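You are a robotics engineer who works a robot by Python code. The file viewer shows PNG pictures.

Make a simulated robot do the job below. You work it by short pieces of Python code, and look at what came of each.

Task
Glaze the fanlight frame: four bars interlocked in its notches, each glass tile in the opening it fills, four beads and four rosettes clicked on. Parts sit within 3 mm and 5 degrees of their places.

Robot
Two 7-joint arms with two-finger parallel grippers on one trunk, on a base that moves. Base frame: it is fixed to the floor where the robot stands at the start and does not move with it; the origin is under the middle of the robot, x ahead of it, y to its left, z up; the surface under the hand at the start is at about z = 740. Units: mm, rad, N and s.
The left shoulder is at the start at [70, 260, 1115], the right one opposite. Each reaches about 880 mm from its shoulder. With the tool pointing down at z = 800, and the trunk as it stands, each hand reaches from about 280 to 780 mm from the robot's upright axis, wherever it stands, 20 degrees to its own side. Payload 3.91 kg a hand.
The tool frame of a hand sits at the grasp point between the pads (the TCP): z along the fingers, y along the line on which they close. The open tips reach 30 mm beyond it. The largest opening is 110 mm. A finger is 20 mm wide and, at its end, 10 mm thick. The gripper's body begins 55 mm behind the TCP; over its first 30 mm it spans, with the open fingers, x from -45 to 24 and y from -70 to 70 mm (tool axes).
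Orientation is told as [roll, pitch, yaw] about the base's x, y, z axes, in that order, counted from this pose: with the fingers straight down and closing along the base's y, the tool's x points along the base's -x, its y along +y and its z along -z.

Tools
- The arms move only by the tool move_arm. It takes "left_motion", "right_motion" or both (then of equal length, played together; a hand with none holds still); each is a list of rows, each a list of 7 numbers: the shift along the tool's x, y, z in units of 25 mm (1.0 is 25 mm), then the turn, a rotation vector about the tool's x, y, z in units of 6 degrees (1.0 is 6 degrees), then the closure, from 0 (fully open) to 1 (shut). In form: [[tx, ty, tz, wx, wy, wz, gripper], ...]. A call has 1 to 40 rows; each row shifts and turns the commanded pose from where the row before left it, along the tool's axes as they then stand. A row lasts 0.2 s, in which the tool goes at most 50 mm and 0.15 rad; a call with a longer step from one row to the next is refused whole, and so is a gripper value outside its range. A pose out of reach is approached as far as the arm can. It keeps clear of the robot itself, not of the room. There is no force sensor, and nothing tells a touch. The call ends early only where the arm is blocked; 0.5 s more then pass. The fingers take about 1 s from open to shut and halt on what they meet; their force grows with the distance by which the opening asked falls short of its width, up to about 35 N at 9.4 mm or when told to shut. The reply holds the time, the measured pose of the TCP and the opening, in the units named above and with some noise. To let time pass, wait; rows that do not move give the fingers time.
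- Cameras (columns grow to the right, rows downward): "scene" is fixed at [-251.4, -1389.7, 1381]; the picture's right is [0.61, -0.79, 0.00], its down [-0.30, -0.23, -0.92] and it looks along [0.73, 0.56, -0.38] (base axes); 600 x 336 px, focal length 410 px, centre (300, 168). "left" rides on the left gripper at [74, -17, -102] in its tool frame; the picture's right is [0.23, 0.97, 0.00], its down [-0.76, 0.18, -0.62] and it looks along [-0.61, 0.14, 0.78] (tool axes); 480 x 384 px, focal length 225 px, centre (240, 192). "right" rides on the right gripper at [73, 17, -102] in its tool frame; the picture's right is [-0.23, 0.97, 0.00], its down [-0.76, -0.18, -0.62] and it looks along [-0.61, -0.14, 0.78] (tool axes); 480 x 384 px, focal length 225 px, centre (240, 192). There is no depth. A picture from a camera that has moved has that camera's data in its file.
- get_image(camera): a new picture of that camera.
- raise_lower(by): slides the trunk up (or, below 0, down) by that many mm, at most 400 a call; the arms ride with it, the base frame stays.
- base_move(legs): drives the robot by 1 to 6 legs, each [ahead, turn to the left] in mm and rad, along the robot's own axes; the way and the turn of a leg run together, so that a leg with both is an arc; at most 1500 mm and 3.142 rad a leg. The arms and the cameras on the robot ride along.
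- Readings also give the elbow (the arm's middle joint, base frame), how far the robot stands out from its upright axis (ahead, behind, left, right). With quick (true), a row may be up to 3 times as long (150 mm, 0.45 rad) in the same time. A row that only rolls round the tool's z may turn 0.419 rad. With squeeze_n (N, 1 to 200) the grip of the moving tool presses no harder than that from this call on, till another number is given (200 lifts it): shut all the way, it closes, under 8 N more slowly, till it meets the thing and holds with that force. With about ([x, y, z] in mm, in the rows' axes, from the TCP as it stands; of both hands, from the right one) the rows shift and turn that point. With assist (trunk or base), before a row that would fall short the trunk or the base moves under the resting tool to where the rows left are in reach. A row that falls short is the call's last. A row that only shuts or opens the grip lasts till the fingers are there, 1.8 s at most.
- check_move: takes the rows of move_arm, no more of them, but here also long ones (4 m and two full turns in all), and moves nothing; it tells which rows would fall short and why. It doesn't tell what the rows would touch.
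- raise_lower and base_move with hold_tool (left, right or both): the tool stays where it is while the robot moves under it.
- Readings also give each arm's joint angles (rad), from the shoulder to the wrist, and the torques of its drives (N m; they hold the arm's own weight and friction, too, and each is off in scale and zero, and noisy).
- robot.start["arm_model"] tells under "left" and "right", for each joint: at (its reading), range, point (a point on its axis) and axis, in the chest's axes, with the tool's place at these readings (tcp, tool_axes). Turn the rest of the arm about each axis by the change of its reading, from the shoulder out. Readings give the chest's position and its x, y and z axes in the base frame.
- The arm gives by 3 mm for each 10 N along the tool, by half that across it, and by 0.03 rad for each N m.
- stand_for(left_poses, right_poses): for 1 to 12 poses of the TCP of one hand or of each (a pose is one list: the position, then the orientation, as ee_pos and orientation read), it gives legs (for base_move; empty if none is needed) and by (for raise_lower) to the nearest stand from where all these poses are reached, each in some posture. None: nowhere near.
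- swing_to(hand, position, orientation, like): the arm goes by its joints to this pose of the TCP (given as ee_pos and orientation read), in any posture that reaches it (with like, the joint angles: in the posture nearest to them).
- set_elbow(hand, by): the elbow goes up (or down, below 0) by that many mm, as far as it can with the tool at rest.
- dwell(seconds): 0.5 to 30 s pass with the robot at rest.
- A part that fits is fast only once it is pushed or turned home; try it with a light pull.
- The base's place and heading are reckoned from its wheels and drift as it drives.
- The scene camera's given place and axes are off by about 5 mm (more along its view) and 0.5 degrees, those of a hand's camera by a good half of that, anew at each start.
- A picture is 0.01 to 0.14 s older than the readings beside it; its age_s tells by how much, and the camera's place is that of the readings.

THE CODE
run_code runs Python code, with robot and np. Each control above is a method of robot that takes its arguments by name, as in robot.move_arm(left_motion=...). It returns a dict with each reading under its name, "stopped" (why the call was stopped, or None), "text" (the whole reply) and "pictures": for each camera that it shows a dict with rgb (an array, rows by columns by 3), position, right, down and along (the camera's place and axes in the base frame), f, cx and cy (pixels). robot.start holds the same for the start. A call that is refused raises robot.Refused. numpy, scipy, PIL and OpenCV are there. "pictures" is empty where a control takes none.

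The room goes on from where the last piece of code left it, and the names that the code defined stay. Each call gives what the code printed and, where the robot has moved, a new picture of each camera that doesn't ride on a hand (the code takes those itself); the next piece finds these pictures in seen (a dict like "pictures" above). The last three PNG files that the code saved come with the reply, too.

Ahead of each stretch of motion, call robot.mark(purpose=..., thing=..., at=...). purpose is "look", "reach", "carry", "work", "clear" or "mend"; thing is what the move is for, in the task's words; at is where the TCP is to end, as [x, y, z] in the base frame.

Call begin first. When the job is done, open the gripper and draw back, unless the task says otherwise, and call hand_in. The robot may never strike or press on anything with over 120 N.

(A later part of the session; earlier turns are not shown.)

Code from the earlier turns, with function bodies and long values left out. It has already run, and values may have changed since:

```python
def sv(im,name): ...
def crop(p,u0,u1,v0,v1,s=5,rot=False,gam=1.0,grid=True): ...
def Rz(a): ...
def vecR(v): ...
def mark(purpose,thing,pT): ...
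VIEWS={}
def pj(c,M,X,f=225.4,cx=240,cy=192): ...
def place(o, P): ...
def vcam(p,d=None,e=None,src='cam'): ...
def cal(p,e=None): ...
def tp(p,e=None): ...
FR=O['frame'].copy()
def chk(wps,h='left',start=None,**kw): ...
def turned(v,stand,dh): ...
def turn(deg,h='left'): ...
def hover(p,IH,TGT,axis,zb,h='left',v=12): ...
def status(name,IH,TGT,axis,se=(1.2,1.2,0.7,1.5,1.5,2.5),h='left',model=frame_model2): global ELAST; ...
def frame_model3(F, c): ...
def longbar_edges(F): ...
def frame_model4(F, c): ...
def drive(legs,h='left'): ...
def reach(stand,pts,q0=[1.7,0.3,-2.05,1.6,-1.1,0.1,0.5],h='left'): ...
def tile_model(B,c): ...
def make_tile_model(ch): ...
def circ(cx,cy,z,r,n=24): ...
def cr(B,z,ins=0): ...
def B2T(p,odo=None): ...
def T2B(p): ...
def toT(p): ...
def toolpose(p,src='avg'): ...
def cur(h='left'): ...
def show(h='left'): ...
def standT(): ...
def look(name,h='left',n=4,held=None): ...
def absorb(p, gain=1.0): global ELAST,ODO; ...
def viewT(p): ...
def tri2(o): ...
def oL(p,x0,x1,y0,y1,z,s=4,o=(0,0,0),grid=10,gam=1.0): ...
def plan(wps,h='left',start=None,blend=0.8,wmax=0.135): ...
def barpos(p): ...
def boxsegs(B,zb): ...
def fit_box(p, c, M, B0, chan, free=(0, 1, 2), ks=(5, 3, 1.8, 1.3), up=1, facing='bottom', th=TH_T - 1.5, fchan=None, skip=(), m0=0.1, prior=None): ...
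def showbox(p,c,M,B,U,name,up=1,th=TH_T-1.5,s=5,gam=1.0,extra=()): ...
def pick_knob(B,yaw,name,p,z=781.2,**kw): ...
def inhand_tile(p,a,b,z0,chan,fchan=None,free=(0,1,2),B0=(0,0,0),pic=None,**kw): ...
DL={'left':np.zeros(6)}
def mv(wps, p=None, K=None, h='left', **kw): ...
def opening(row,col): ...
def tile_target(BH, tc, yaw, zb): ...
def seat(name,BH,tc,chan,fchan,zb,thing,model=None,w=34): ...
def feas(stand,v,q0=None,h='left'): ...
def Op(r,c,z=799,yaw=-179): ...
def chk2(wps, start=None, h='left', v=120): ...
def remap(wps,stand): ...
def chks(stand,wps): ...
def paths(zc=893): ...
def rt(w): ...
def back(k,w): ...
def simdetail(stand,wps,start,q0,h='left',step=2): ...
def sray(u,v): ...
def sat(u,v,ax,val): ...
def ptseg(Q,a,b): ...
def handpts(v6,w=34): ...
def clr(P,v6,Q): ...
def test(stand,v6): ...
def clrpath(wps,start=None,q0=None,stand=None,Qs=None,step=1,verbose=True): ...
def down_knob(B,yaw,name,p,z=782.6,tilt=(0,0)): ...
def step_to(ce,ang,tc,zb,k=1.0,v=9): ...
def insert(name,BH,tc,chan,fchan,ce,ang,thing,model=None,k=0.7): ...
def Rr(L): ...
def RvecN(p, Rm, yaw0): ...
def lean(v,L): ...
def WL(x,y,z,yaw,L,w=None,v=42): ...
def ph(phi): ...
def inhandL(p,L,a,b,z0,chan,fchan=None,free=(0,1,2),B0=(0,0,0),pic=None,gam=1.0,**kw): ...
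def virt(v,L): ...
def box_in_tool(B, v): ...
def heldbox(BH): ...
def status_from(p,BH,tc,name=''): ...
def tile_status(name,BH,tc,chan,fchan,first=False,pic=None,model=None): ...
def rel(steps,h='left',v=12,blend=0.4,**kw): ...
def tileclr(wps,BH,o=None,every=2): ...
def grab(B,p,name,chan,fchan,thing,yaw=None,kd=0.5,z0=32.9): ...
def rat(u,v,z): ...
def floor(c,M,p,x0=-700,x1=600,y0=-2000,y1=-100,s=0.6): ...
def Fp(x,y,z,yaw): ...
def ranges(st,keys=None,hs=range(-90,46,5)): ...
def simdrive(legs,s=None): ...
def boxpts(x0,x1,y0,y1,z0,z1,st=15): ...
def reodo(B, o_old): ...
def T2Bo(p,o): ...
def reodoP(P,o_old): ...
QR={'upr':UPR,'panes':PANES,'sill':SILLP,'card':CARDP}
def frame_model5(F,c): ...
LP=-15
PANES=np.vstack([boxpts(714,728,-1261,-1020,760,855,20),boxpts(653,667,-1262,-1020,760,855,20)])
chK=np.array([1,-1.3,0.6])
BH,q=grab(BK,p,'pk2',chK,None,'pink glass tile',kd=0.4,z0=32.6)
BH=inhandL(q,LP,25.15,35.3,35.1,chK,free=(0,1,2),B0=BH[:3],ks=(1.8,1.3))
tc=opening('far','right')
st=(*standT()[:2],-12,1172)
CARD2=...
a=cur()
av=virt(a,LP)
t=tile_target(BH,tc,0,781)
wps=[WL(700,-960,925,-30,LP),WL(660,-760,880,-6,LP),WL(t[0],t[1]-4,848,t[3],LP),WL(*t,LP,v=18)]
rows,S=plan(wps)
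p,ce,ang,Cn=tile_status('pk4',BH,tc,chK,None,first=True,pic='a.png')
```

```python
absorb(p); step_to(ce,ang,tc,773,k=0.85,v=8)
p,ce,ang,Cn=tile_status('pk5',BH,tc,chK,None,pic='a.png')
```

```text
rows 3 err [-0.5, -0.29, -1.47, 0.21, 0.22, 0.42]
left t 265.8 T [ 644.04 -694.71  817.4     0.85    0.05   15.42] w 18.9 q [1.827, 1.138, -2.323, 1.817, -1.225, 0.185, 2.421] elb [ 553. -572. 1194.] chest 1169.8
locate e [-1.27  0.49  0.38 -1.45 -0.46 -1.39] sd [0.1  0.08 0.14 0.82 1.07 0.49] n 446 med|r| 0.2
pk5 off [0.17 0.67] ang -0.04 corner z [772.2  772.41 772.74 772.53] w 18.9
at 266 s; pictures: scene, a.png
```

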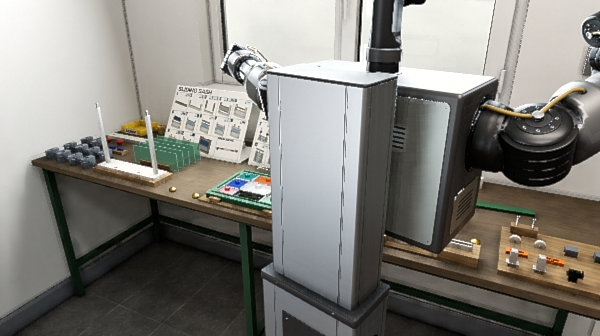

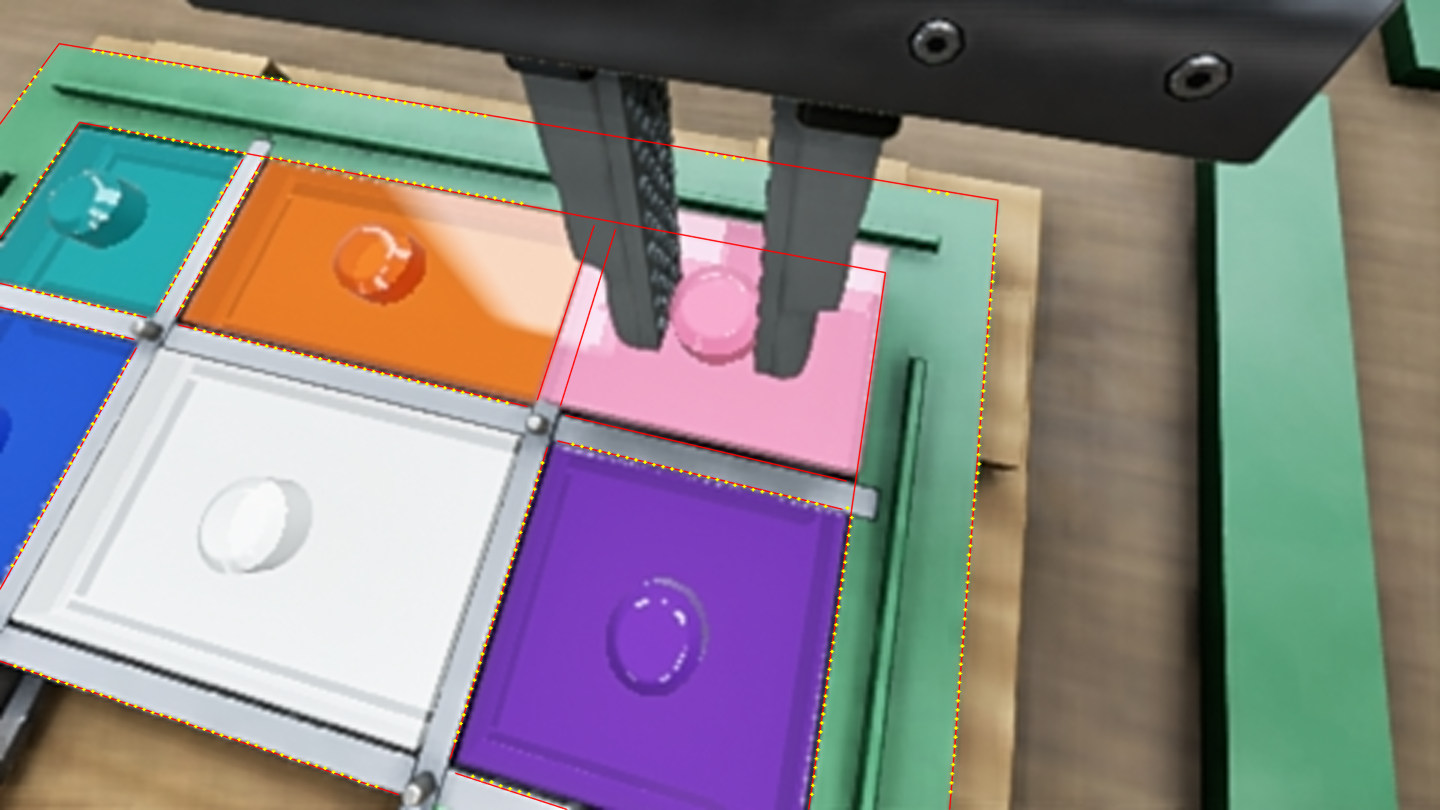

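```python
insert('pk6',BH,tc,chK,None,ce,ang,'pink glass tile',k=0.6)
```

```text
rows 3 err [1.22, -0.06, 2.77, 0.48, 0.09, 0.36]
left t 266.8 T [ 645.16 -695.18  810.2     1.32   -0.13   15.36] w 18.9 q [1.747, 1.15, -2.239, 1.796, -1.239, 0.161, 2.412] elb [ 553. -568. 1184.] chest 1171.3
locate e [-0.94  0.75 -0.59 -2.02 -0.16 -1.79] sd [0.09 0.07 0.13 0.81 1.12 0.5 ] n 427 med|r| 0.23
pk6 off [0.4  0.32] ang 0.42 corner z [763.38 763.51 763.83 763.7 ] w 18.9
rows 4 err [1.54, -0.46, -0.5, 0.04, 0.15, 0.36]
left t 267.8 T [ 646.7  -695.64  799.4     1.32   -0.19   15.36] w 18.9 q [1.719, 1.141, -2.239, 1.778, -1.215, 0.152, 2.407] elb [ 554. -572. 1180.] chest 1171.4
locate e [-1.41  0.51  0.05 -1.09  0.16 -0.02] sd [0.08 0.06 0.12 0.84 1.14 0.51] n 383 med|r| 0.19
pk6s off [0.61 0.02] ang 0.54 corner z [754.03 754.12 754.45 754.35] w 18.9
[ 644.64 -694.49  800.5     1.28   -0.27   15.37]
left t 268.4 T [ 645.5  -695.07  799.3     1.27   -0.23   15.18] w 33.8 q [1.719, 1.141, -2.239, 1.778, -1.215, 0.152, 2.407] elb [ 552. -572. 1180.] chest 1171.4
seated True
at 268 s; pictures: scene, a.png, b.png
```

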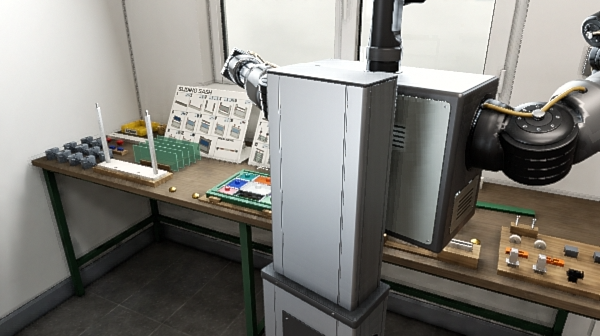

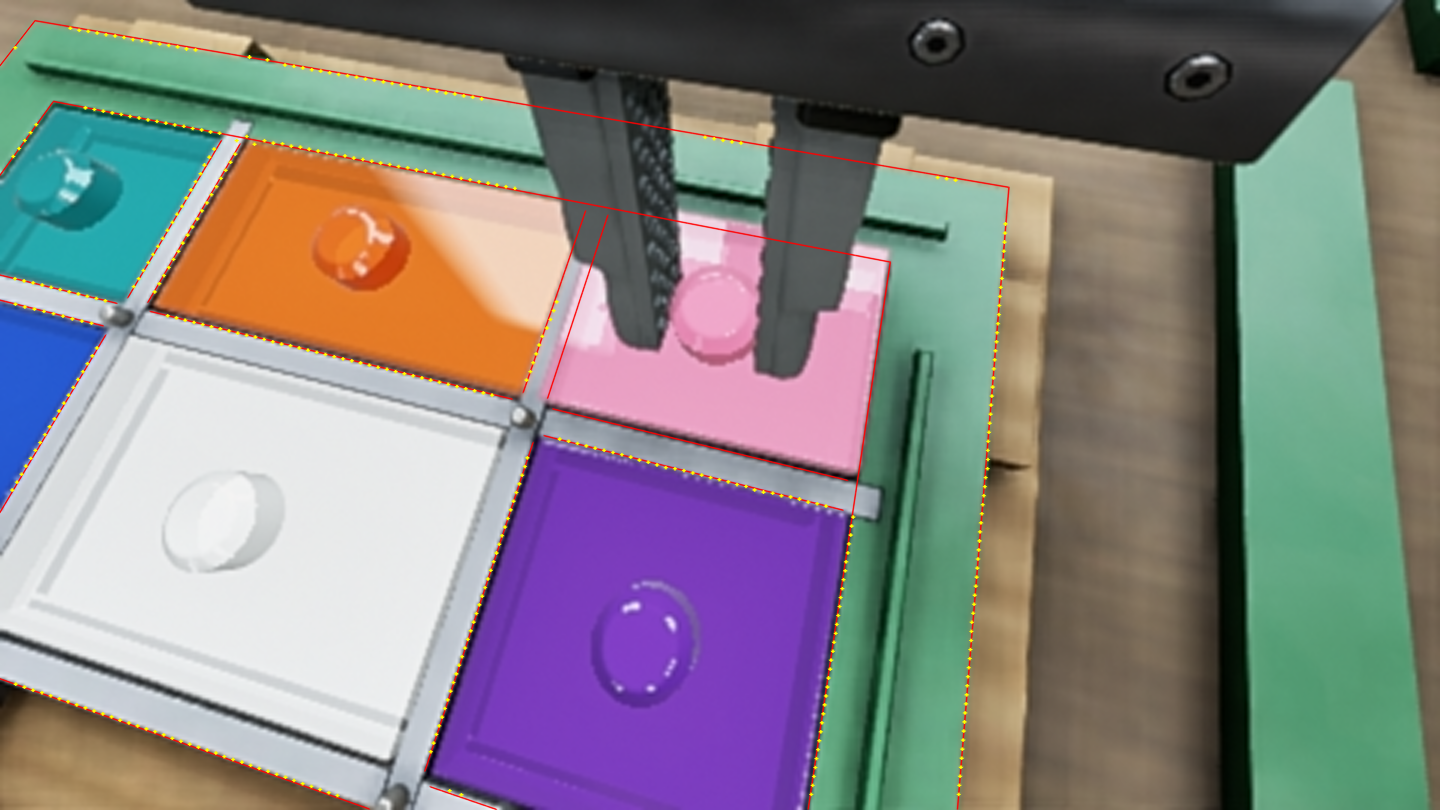

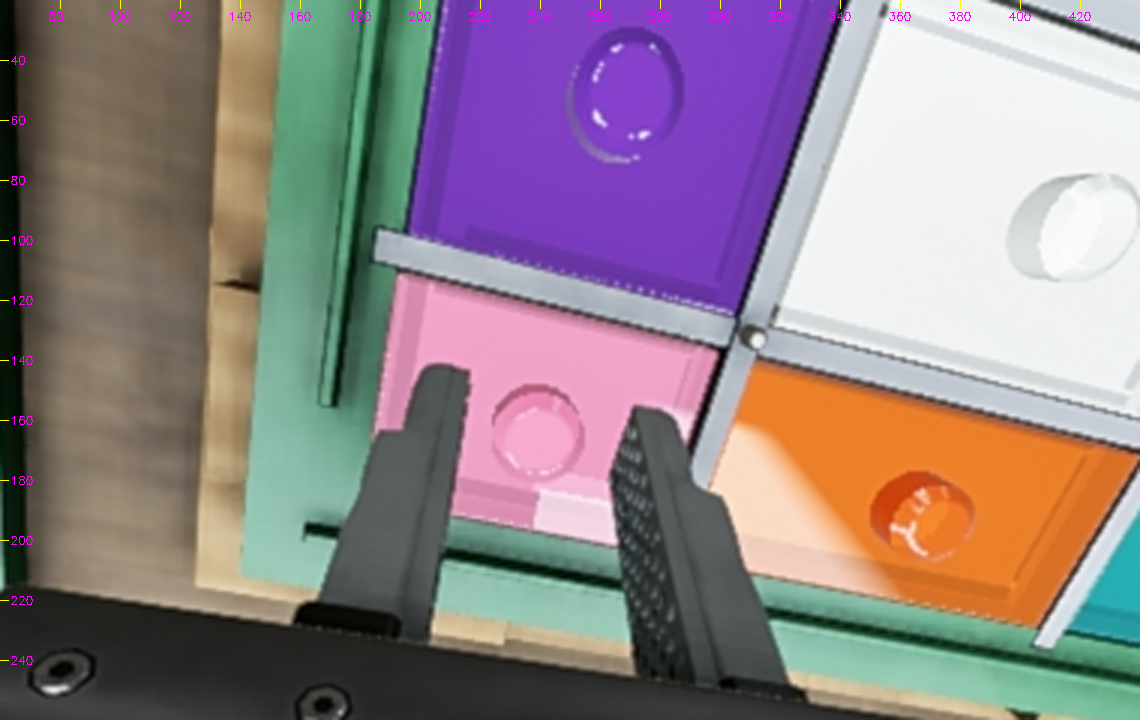

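```python
LY=17; ywY=18; a=cur(); av=virt(a,LP); dd=ph(ywY+180)*7.5*LY/20; BY=np.array([939,-911,-15+90,749.3,21.0,51.2])
wps=[WL(a[0],a[1],a[2]+30,av[3],LP,v=22),WL(745,-865,865,3,0),WL(850,-930,850,12,12),WL(BY[0]+dd[0]-10,BY[1]+dd[1]-8,830,ywY,LY),WL(BY[0]+dd[0],BY[1]+dd[1],813,ywY,LY,v=22)]
full=wps+[WL(BY[0]+dd[0],BY[1]+dd[1],782,ywY,LY)]; print(chk(full)); o=clrpath(full,Qs=QR)
rows,S=plan(full); print([round(min(np.linalg.norm((s[:3]+np.array([[x,y,z] for x in (-11,11) for y in (-30,30) for z in (31,0,-30)])@vecR(s).T)[:,None]-CARD2[None],axis=2).min(),999)) for s in S])
```

```text
(15, 'every row is in reach')
bad [] maxq2 1.17 margin [1.18, 0.83, 0.46, 0.65, 0.14, 1.72, 0.1] wall 951
   {'upr': [279, 99, 67, 72, 59], 'panes': [254, 205, 157, 115, 63], 'sill': [290, 100, 80, 75, 68], 'card': [218, 73, 56, 53, 36]} end q [1.36, 0.43, -1.62, 0.83, -1.16, -0.29, 2.48] P [[671, -810, 1095], [871, -919, 1040], [880, -930, 964]]
[144, 144, 148, 143, 128, 112, 98, 82, 59, 46, 60, 66, 73, 79, 87, 89]
at 268 s; pictures: scene
```

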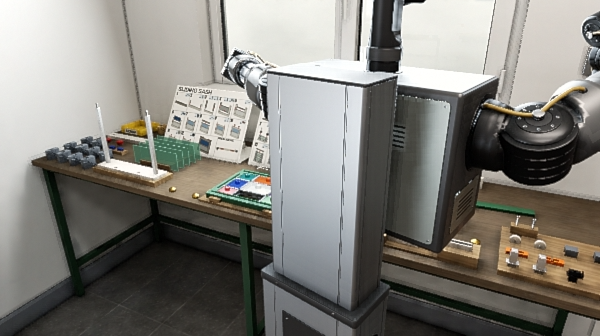

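```python
wps[1]=WL(745,-868,865,-6,0); wps[2]=WL(850,-934,850,6,12)
mark('reach','yellow glass tile',[BY[0]+dd[0],BY[1]+dd[1],783]); LEAN=LY
mv(wps,extra=1)
p=look('y1'); c,M=vcam(p,None,None,'avg'); print(tp(p),DL)
chY=np.array([0.4,0.6,-1.])
B,U=fit_box(p,c,M,BY,chY,free=(0,1,2),ks=(9,6,3,1.8,1.3)); showbox(p,c,M,B,U,'a.png',extra=circ(B[0],B[1],B[3],10)+circ(B[0],B[1],B[3]+11,7.5))
sv(crop(p,0,480,0,300,2.5),'b.png')
```

```text
rows 15 err [-1.75, 0.11, 0.7, -0.37, -0.01, 0.04]
left t 271.6 T [ 931.19 -912.86  813.7    17.63    5.24  -16.13] w 33.9 q [1.527, 0.429, -1.963, 0.977, -1.075, -0.075, 2.695] elb [ 678. -809. 1145.] chest 1173.9
[ 931.36 -912.81  814.12   17.56    5.17  -16.15] {'left': array([ 1.22, -0.08, -0.49,  0.26,  0.01, -0.03])}
box [ 941.48 -909.17   74.36  749.3    21.     51.2 ] [None, (47, 0.35, 0.07, ''), (24, -0.0, 0.08, 'F'), (52, 0.16, 0.07, 'F')]
at 272 s; pictures: scene, a.png, b.png
```

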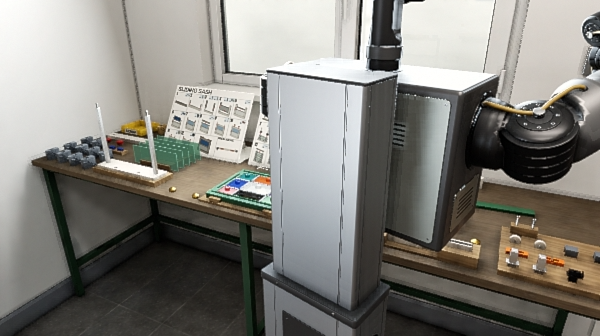

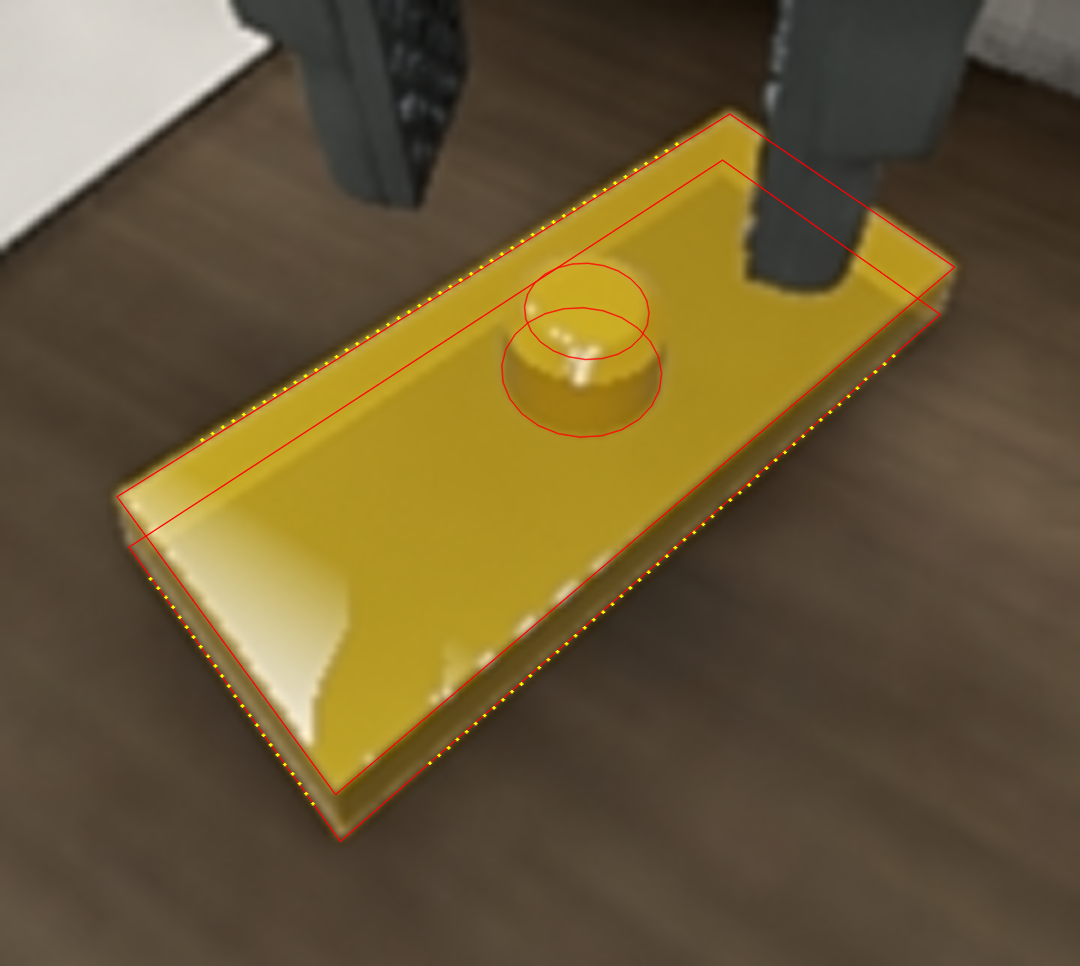

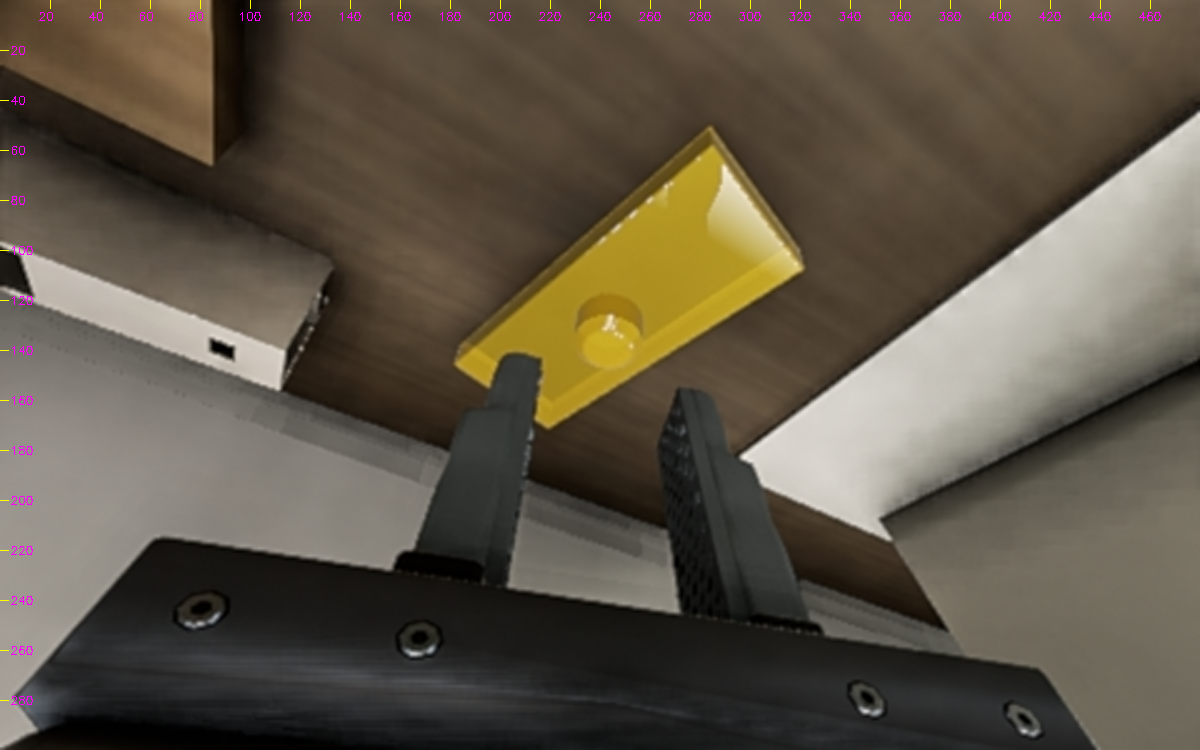

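```python
BY=B.copy()
BH,q=grab(BY,p,'y2',chY,None,'yellow glass tile',yaw=17.6,kd=0.4,z0=32.5)
```

```text
rows 5 err [0.69, -1.88, 0.3, -0.03, 0.03, 0.05]
left t 272.7 T [ 936.09 -912.97  783.1    17.57    5.17  -16.15] w 33.9 q [1.464, 0.398, -1.969, 0.887, -1.023, -0.068, 2.653] elb [ 676. -820. 1123.] chest 1174.0
expect [ -6.47   1.66 -56.87  34.61  21.    51.2 ]
box [ -6.77   1.04 -56.76  34.61  21.    51.2 ] [None, (39, -0.08, 0.09, 'F'), (26, 0.01, 0.06, 'F'), (31, -0.13, 0.07, '')]
left t 273.4 T [ 936.02 -912.85  783.1    17.61    5.13  -16.35] w 19.1 q [1.464, 0.4, -1.969, 0.888, -1.023, -0.07, 2.653] elb [ 676. -820. 1123.] chest 1173.9
box [ -6.59   0.34 -56.47  34.36  21.    51.2 ] [(3, 0.17, 0.05, ''), (57, -0.01, 0.08, 'F'), (26, 0.01, 0.06, 'F'), (24, -0.05, 0.06, '')]
at 273 s; pictures: scene, a.png
```

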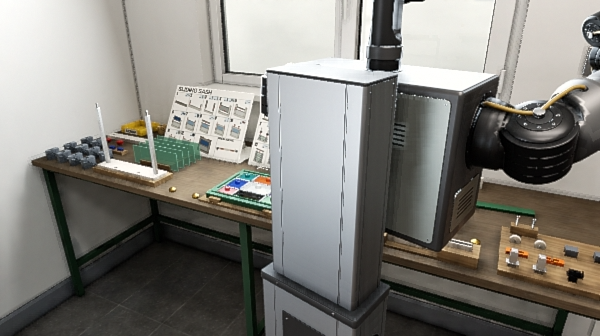

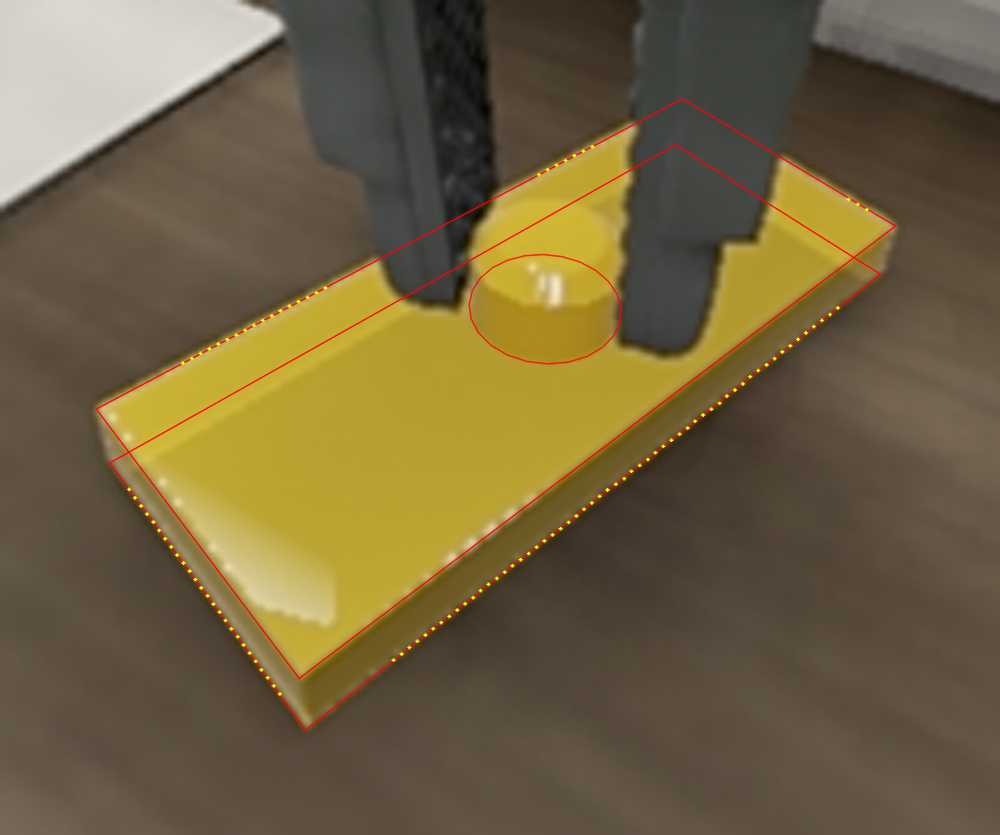

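```python
tc=opening('near','mid'); t=tile_target(BH,tc,0,795); print(t)
pre,_=turned(np.r_[t,0,0],standT(),-24.3); print(pre)
a=cur(); av=virt(a,LY); DL['left']=np.zeros(6)
wps=[WL(a[0],a[1],a[2]+35,av[3],LY,v=22),WL(850,-935,850,8,LY),WL(760,-915,865,-22,LY),WL(700,-840,858,-56,LY),WL(*pre[:4],LY)]
print(chk(wps)); o=clrpath(wps,Qs=QR)
def heldclr(wps,X,Qs):
    rows,S=plan(wps); print({k:round(min(np.linalg.norm((s[:3]+X@vecR(s).T)[:,None]-Q[None],axis=2).min() for s in S)) for k,Q in Qs.items()})
heldclr(wps,heldbox(BH)[0],QR)
```

```text
[ 506.93 -596.69  840.56  -55.7 ]
[ 684.5  -776.53  840.56  -80.      0.      0.  ]
(18, 'every row is in reach')
bad [] maxq2 1.29 margin [1.3, 0.81, 0.6, 0.43, 0.28, 1.73, 0.17] wall 926
   {'upr': [278, 93, 67, 75, 63], 'panes': [256, 203, 155, 98, 50], 'sill': [291, 100, 78, 73, 67], 'card': [220, 75, 55, 52, 38]} end q [1.35, 1.29, -1.58, 1.97, -1.13, 0.01, 1.03] P [[506, -541, 1144], [670, -700, 1096], [675, -722, 1022]]
{'upr': 74, 'panes': 70, 'sill': 165, 'card': 59}
at 273 s; pictures: scene
```

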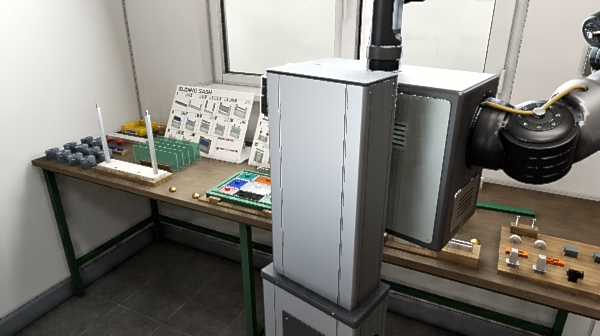

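```python
pre,_=turned(np.r_[t,0,0],standT(),-26.5); wps[-1]=WL(*pre[:4],LY); wps[-2]=WL(710,-855,858,-58,LY)
mark('carry','yellow glass tile',tile_target(BH,tc,0,754.7))
r=mv(wps)
if r is not None and not r.get('stopped') and np.abs(cur()[:3]-pre[:3]).max()<8:
    turn(26.5)
    p,ce,ang,Cn=tile_status('y4',BH,tc,chY,None,first=True,pic='a.png')
    BH2=inhandL(p,LY,BH[4],BH[5],BH[3],chY,free=(0,1,2),B0=BH[:3],ks=(1.8,1.3),pic='b.png')
```

```text
rows 18 err [-2.68, -2.3, 2.24, 0.1, -0.08, 0.07]
left t 277.5 T [ 693.82 -798.51  842.8   -82.09  -16.93   -2.24] w 19.1 q [1.621, 1.218, -1.967, 1.955, -0.979, 0.035, 1.063] elb [ 535. -556. 1177.] chest 1180.1
turned 26.76 stand [  175.8 -1097.1] 14.29
left t 279.4 T [ 501.75 -595.83  841.8   -55.13  -14.13   -9.58] w 19.1 q [1.62, 1.216, -1.963, 1.953, -0.979, 0.035, 1.065] elb [ 247. -458. 1178.] chest 1180.1
locate e [-0.09  0.61 -0.51  1.7  -1.15  0.96] sd [0.1  0.15 0.13 0.83 0.77 1.05] n 260 med|r| 0.11
locate e [-0.22  0.55 -0.5   1.87 -2.43  1.67] sd [0.08 0.08 0.1  0.63 0.73 0.57] n 490 med|r| 0.14
y4 off [-5.09  0.69] ang 0.70 corner z [796.33 796.11 796.1  796.32] w 19.1
box [ -7.08   0.25 -56.35  34.36  21.    51.2 ] [(3, 0.65, 0.13, ''), (57, 0.07, 0.24, 'F'), (26, 0.1, 0.41, 'F'), (24, 0.26, 0.21, '')]
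at 279 s; pictures: scene, a.png, b.png
```

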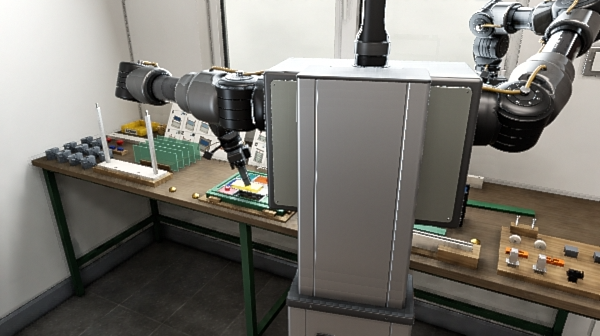

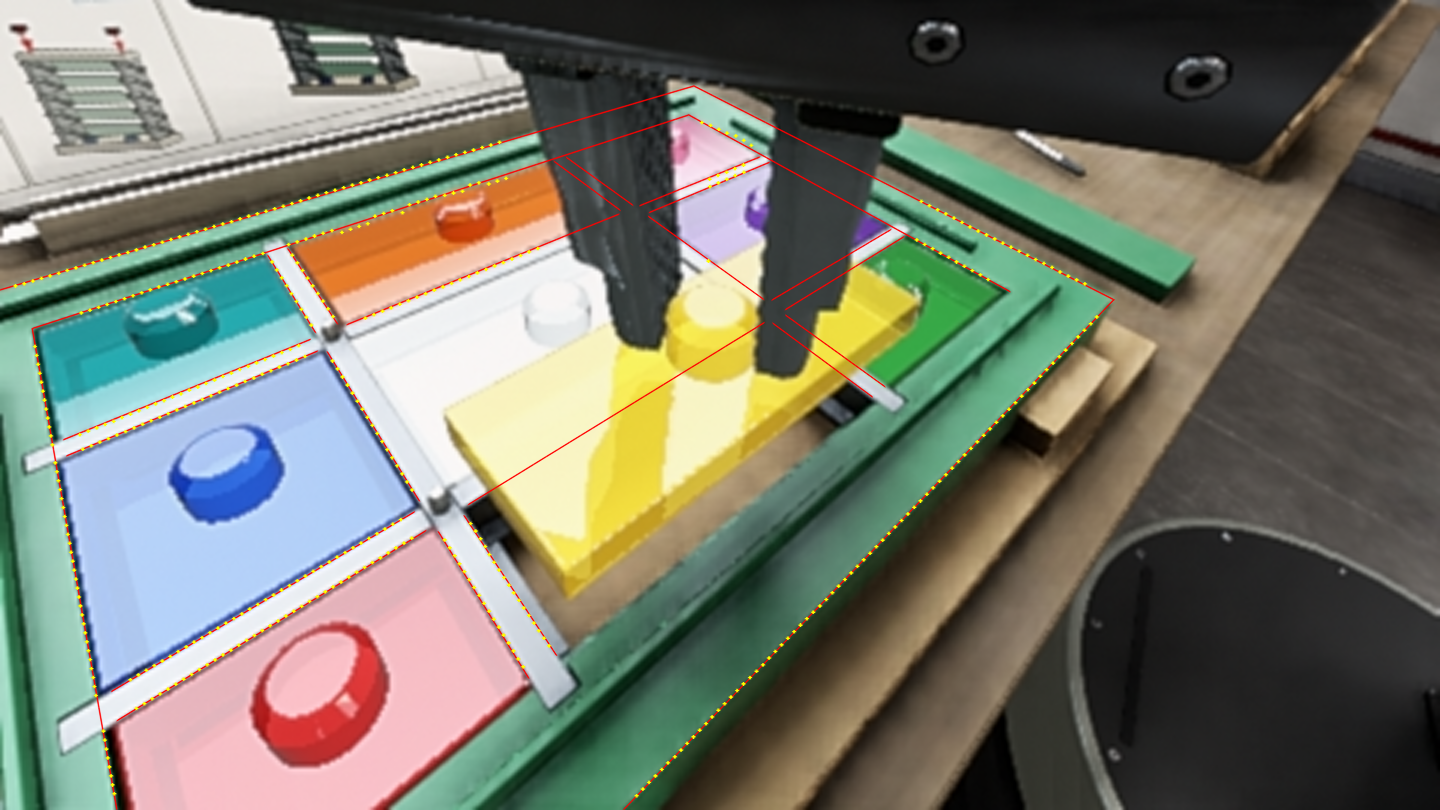

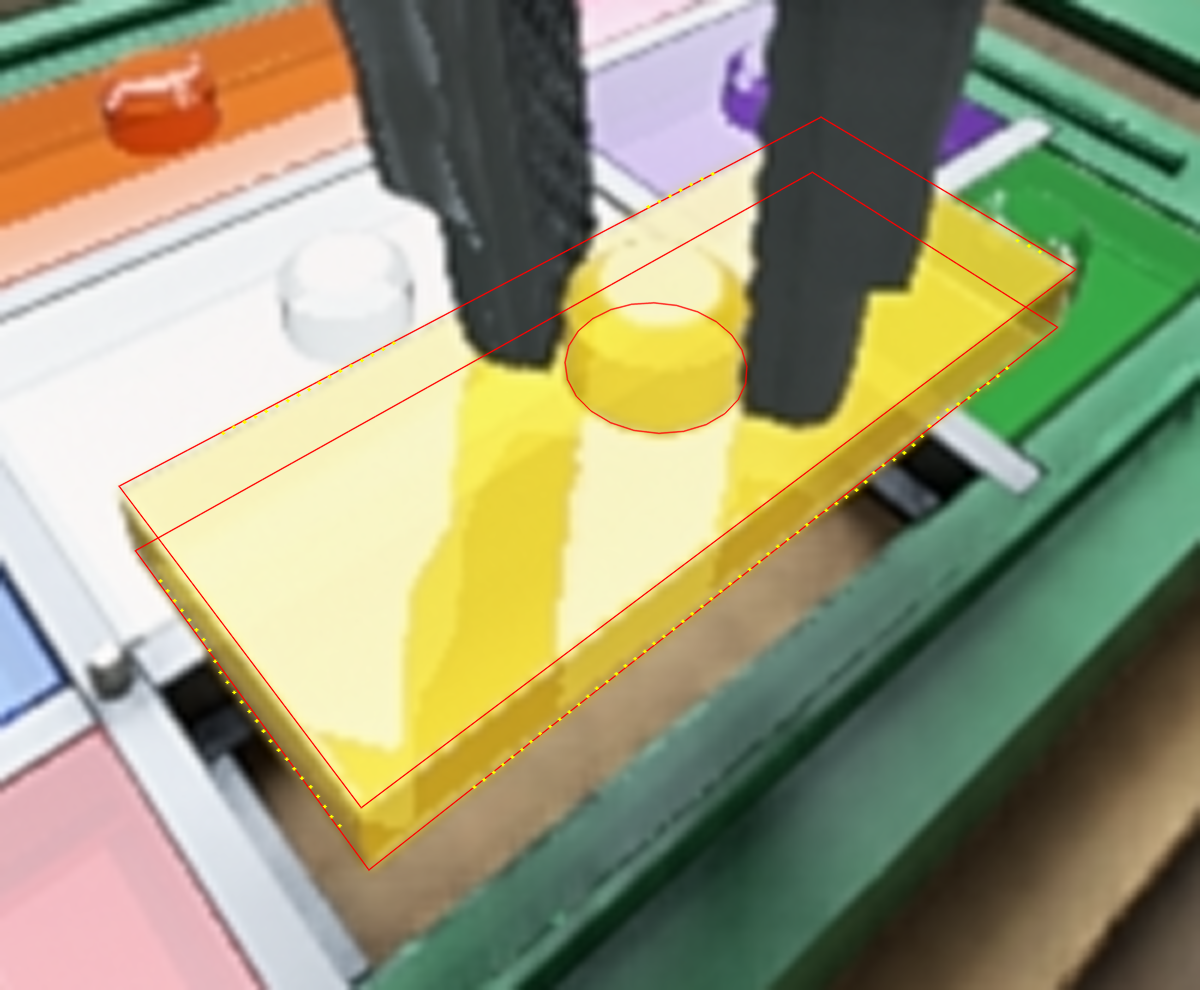

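```python
BH=(BH+BH2)/2; ce,ang,Cn=status_from(p,BH,tc); absorb(p); step_to(ce,ang,tc,774.5,k=0.92,v=11)
p,ce,ang,Cn=tile_status('y5',BH,tc,chY,None,pic='a.png')
```

```text
off [-4.99  0.46] ang 0.64 corner z [796.33 796.11 796.1  796.32] w 19.1
rows 4 err [0.68, -0.35, -1.18, 0.25, -0.15, -0.12]
left t 280.3 T [ 506.81 -595.98  818.9   -55.41  -14.18   -9.71] w 19.1 q [1.588, 1.197, -1.972, 1.922, -0.946, 0.028, 1.04] elb [ 258. -458. 1160.] chest 1171.1
locate e [-0.47 -0.63 -1.12 -0.1  -1.35 -1.92] sd [0.06 0.07 0.08 0.59 0.67 0.6 ] n 482 med|r| 0.12
y5 off [-0.64  0.49] ang 0.12 corner z [773.6  773.23 773.17 773.53] w 19.1
at 280 s; pictures: scene, a.png
```

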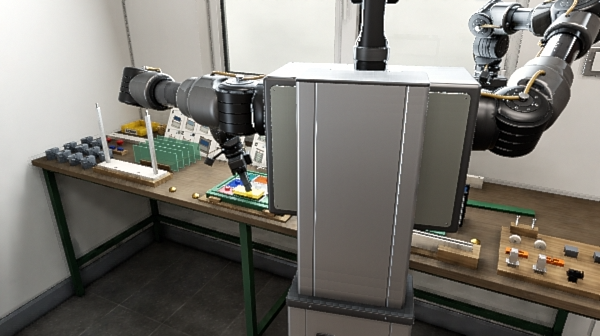

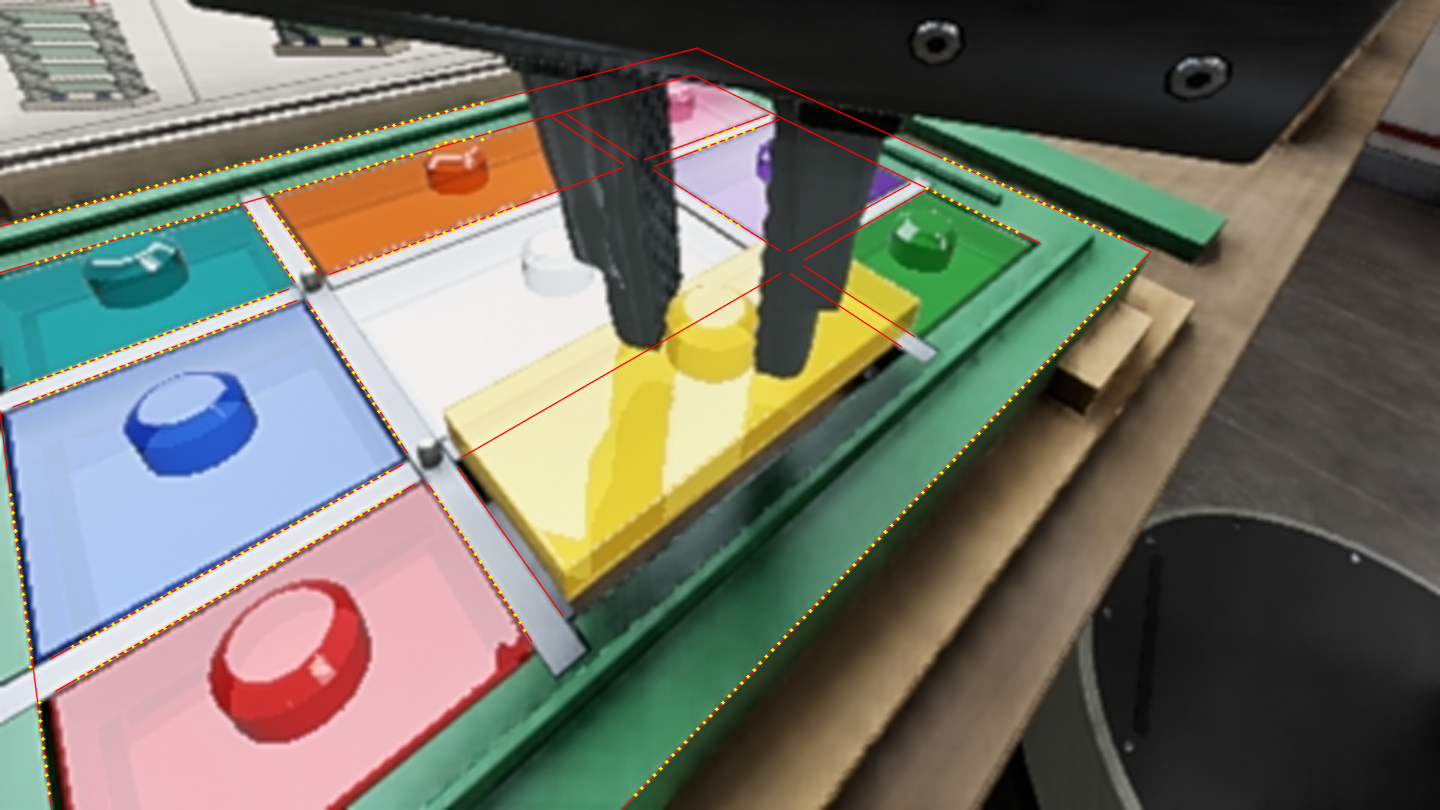

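```python
def insert(name,BH,tc,chan,fchan,ce,ang,thing,model=None,k=0.7,w=34):
    step_to(ce,ang,tc,762.5,k=k,v=8)
    p,ce,ang,Cn=tile_status(name,BH,tc,chan,fchan,model=model,pic='a.png')
    if Cn[:,2].max()<764.4 and np.abs(ce[:2]-tc).max()<1.5: return seat(name+'s',BH,tc,chan,fchan,Cn[:,2].mean(),thing,model=model,w=w)
    print('not entered'); return False
insert('y6',BH,tc,chY,None,ce,ang,'yellow glass tile',k=0.7,w=29)
```

```text
rows 4 err [-0.39, -0.29, 0.28, 0.09, -0.17, -0.08]
left t 281.3 T [ 506.87 -596.61  808.3   -55.41  -14.18   -9.71] w 19.1 q [1.559, 1.185, -1.976, 1.906, -0.92, 0.017, 1.03] elb [ 260. -457. 1156.] chest 1171.1
locate e [-0.35 -1.31 -1.15  0.46 -1.47 -0.96] sd [0.07 0.06 0.1  0.63 0.71 0.59] n 438 med|r| 0.12
y6 off [ 0.35 -0.67] ang 0.07 corner z [762.76 762.44 762.36 762.68] w 19.1
rows 4 err [0.18, -0.55, 2.26, 0.01, -0.19, -0.06]
left t 282.2 T [ 507.05 -597.17  801.3   -55.41  -14.18   -9.71] w 19.1 q [1.539, 1.18, -1.977, 1.895, -0.901, 0.009, 1.021] elb [ 262. -457. 1154.] chest 1171.1
locate e [ 0.12 -0.39 -0.97  0.54 -1.51 -2.04] sd [0.07 0.06 0.09 0.68 0.67 0.58] n 437 med|r| 0.1
y6s off [-0.04 -0.53] ang 0.11 corner z [754.86 754.57 754.49 754.78] w 19.1
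[ 506.69 -596.87  800.21  -55.53  -14.18   -9.73]
left t 282.8 T [ 507.19 -597.46  801.2   -55.52  -14.2    -9.68] w 28.9 q [1.538, 1.18, -1.977, 1.894, -0.901, 0.01, 1.019] elb [ 262. -457. 1154.] chest 1171.1
seated True
at 283 s; pictures: scene, a.png, b.png
```

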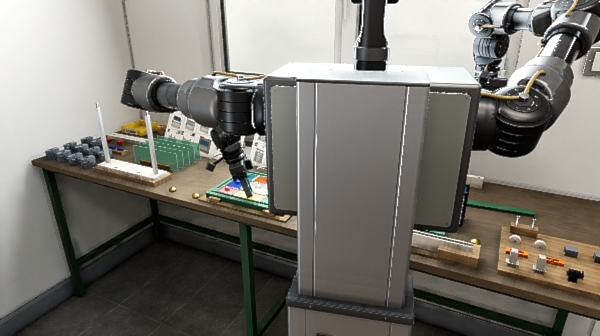

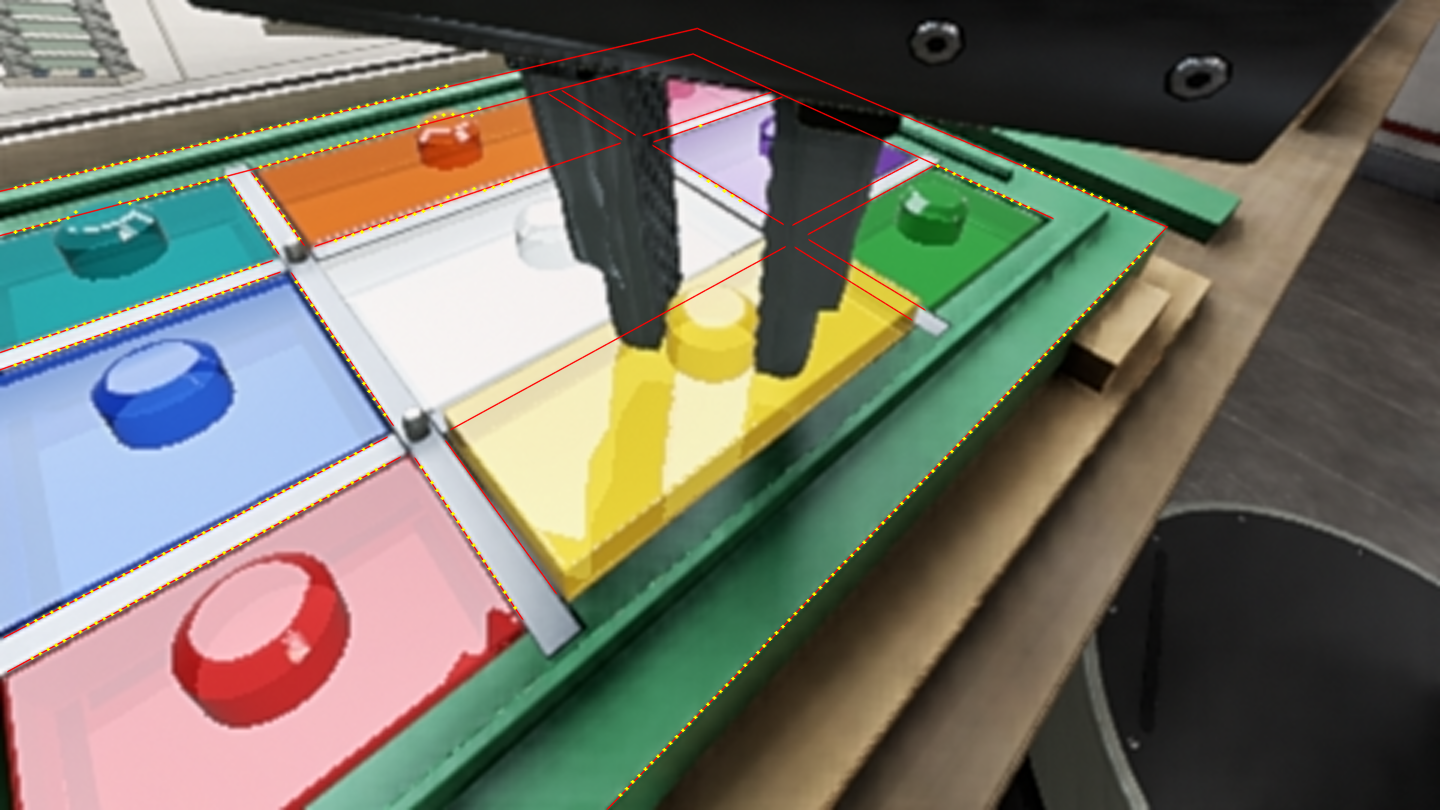

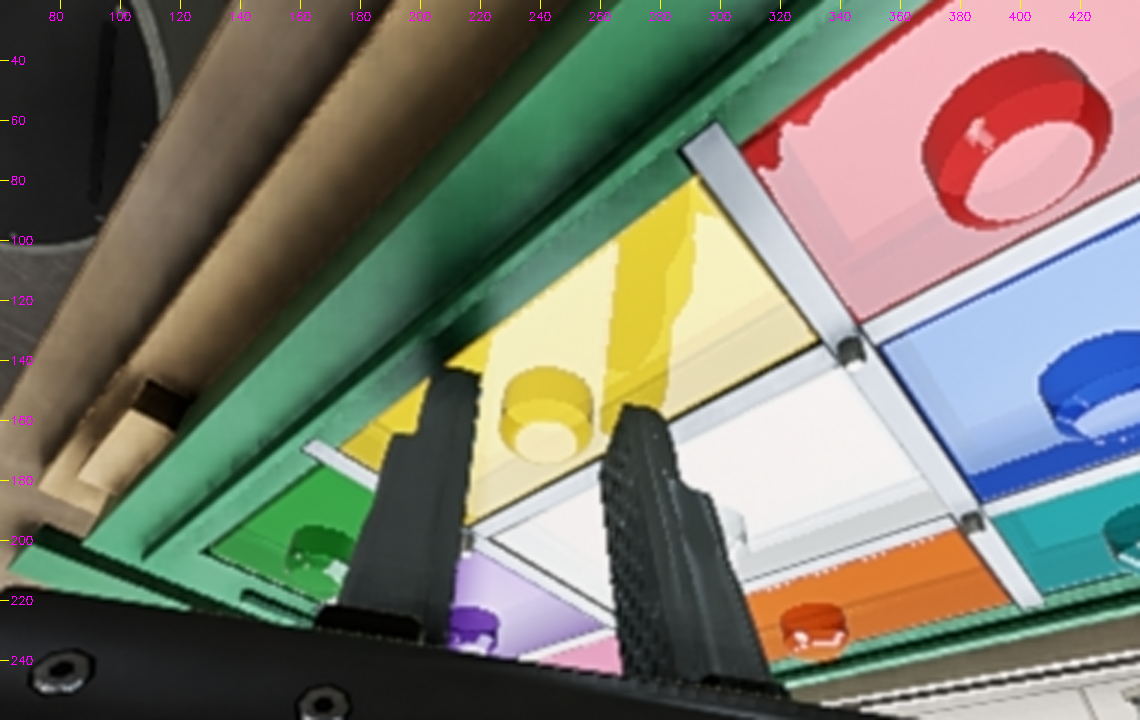

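```python
def tilepics(lst,name,H=420):
    ims=[]
    for k,u0,u1,v0,v1,g in lst:
        s=H/(v1-v0); im=crop(VIEWS[k],u0,u1,v0,v1,s,gam=g,grid=False,rot=False)[::-1,::-1]; ims.append(im[:H])
    Hm=min(i.shape[0] for i in ims); sv(np.ascontiguousarray(np.hstack([i[:Hm] for i in ims])),name)
tilepics([('y6sr',0,70,180,230,0.55),('y5',60,130,170,220,0.55)],'a.png',500)
tilepics([('m3',35,90,120,165,0.45),('cy3',40,95,165,210,0.45)],'b.png',500)
tilepics([('b5',380,470,225,280,0.5),('pk5',0,60,225,275,0.5)],'c.png',420)
```

```text
at 283 s; pictures: a.png, b.png, c.png
```

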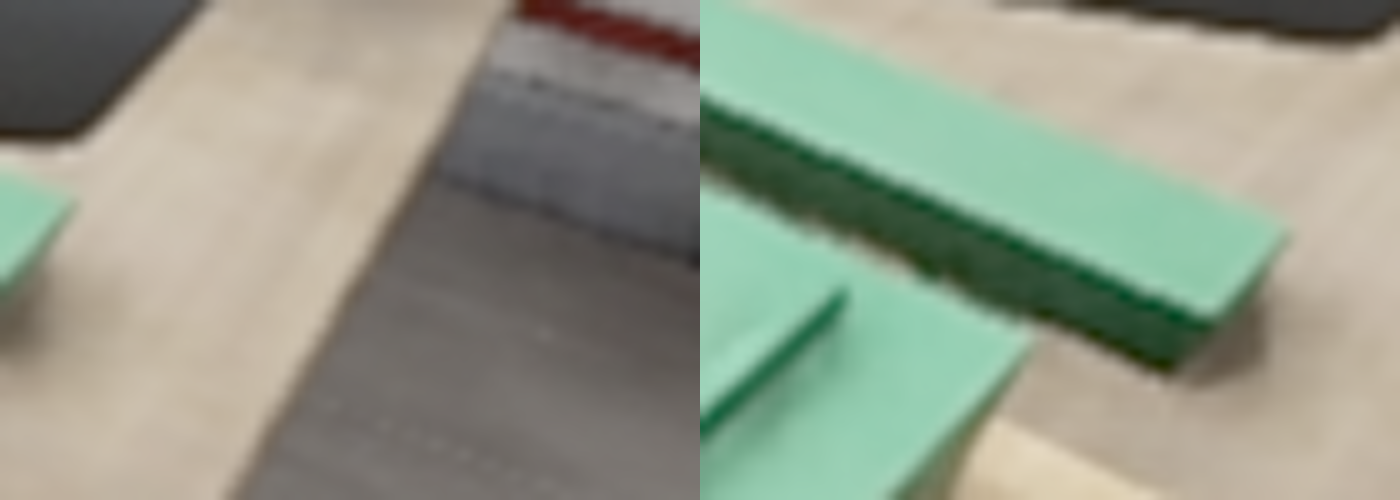

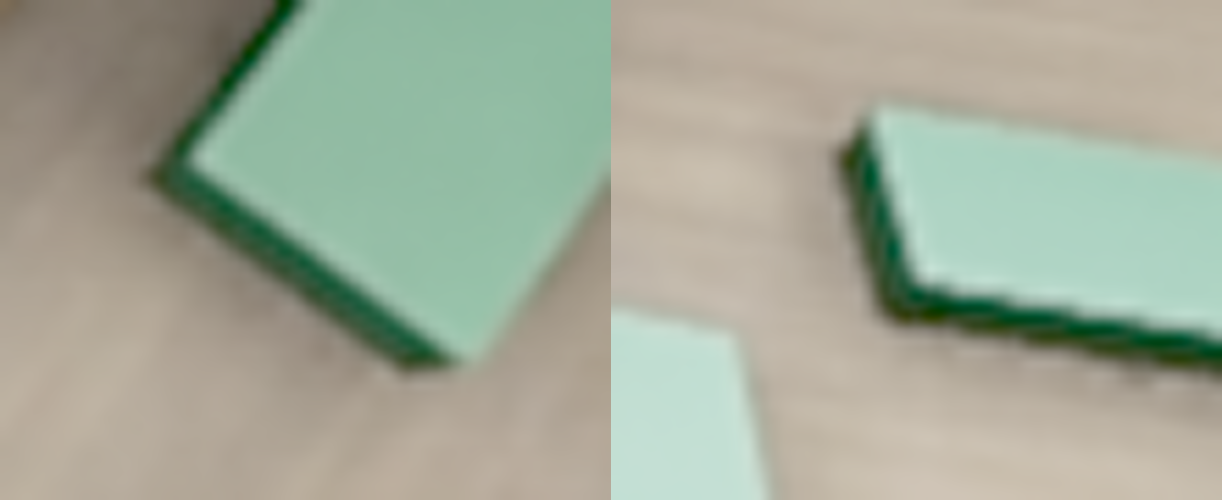

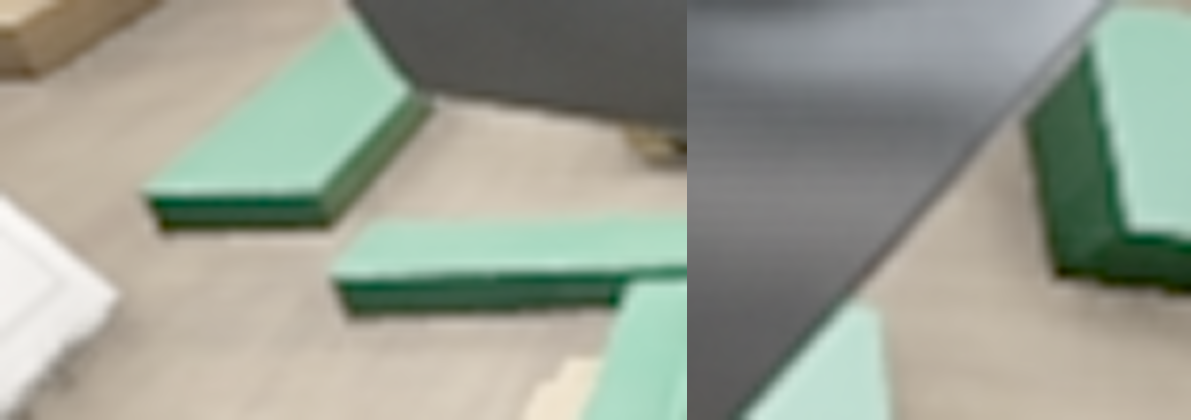

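```python
def camF(p):
    c,M=vcam(p,None,p.get('e'),'avg'); return (c-[FR[0],FR[1],0])@Rz(np.deg2rad(FR[2]))
def profile(p,axis,along,rng,z):
    # mean luminance across a rib, rectified on the plane z (frame coords)
    c,M=vcam(p,None,p.get('e'),'avg'); t=np.arange(rng[0],rng[1],0.1); s=np.linspace(along[0],along[1],30)
    T,S=np.meshgrid(t,s); P=np.stack([T,S,0*T+z],-1) if axis==0 else np.stack([S,T,0*T+z],-1)
    uv=pj(c,M,place(FR,P.reshape(-1,3)),p['f'],p['cx'],p['cy'])-0.5
    from scipy.ndimage import map_coordinates
    L=np.asarray(p['rgb'],float)@[0.3,0.6,0.1]; val=map_coordinates(L,[uv[:,1],uv[:,0]],order=3,mode='nearest').reshape(T.shape)
    return t,val.mean(0)
import matplotlib; matplotlib.use('Agg'); import matplotlib.pyplot as plt
print('ok')
```

```text
Traceback (most recent call last):
  File "code186", line 11, in <module>
    import matplotlib; matplotlib.use('Agg'); import matplotlib.pyplot as plt
    ^^^^^^^^^^^^^^^^^
ModuleNotFoundError: No module named 'matplotlib'
at 283 s; pictures: none, as the robot has not moved
```

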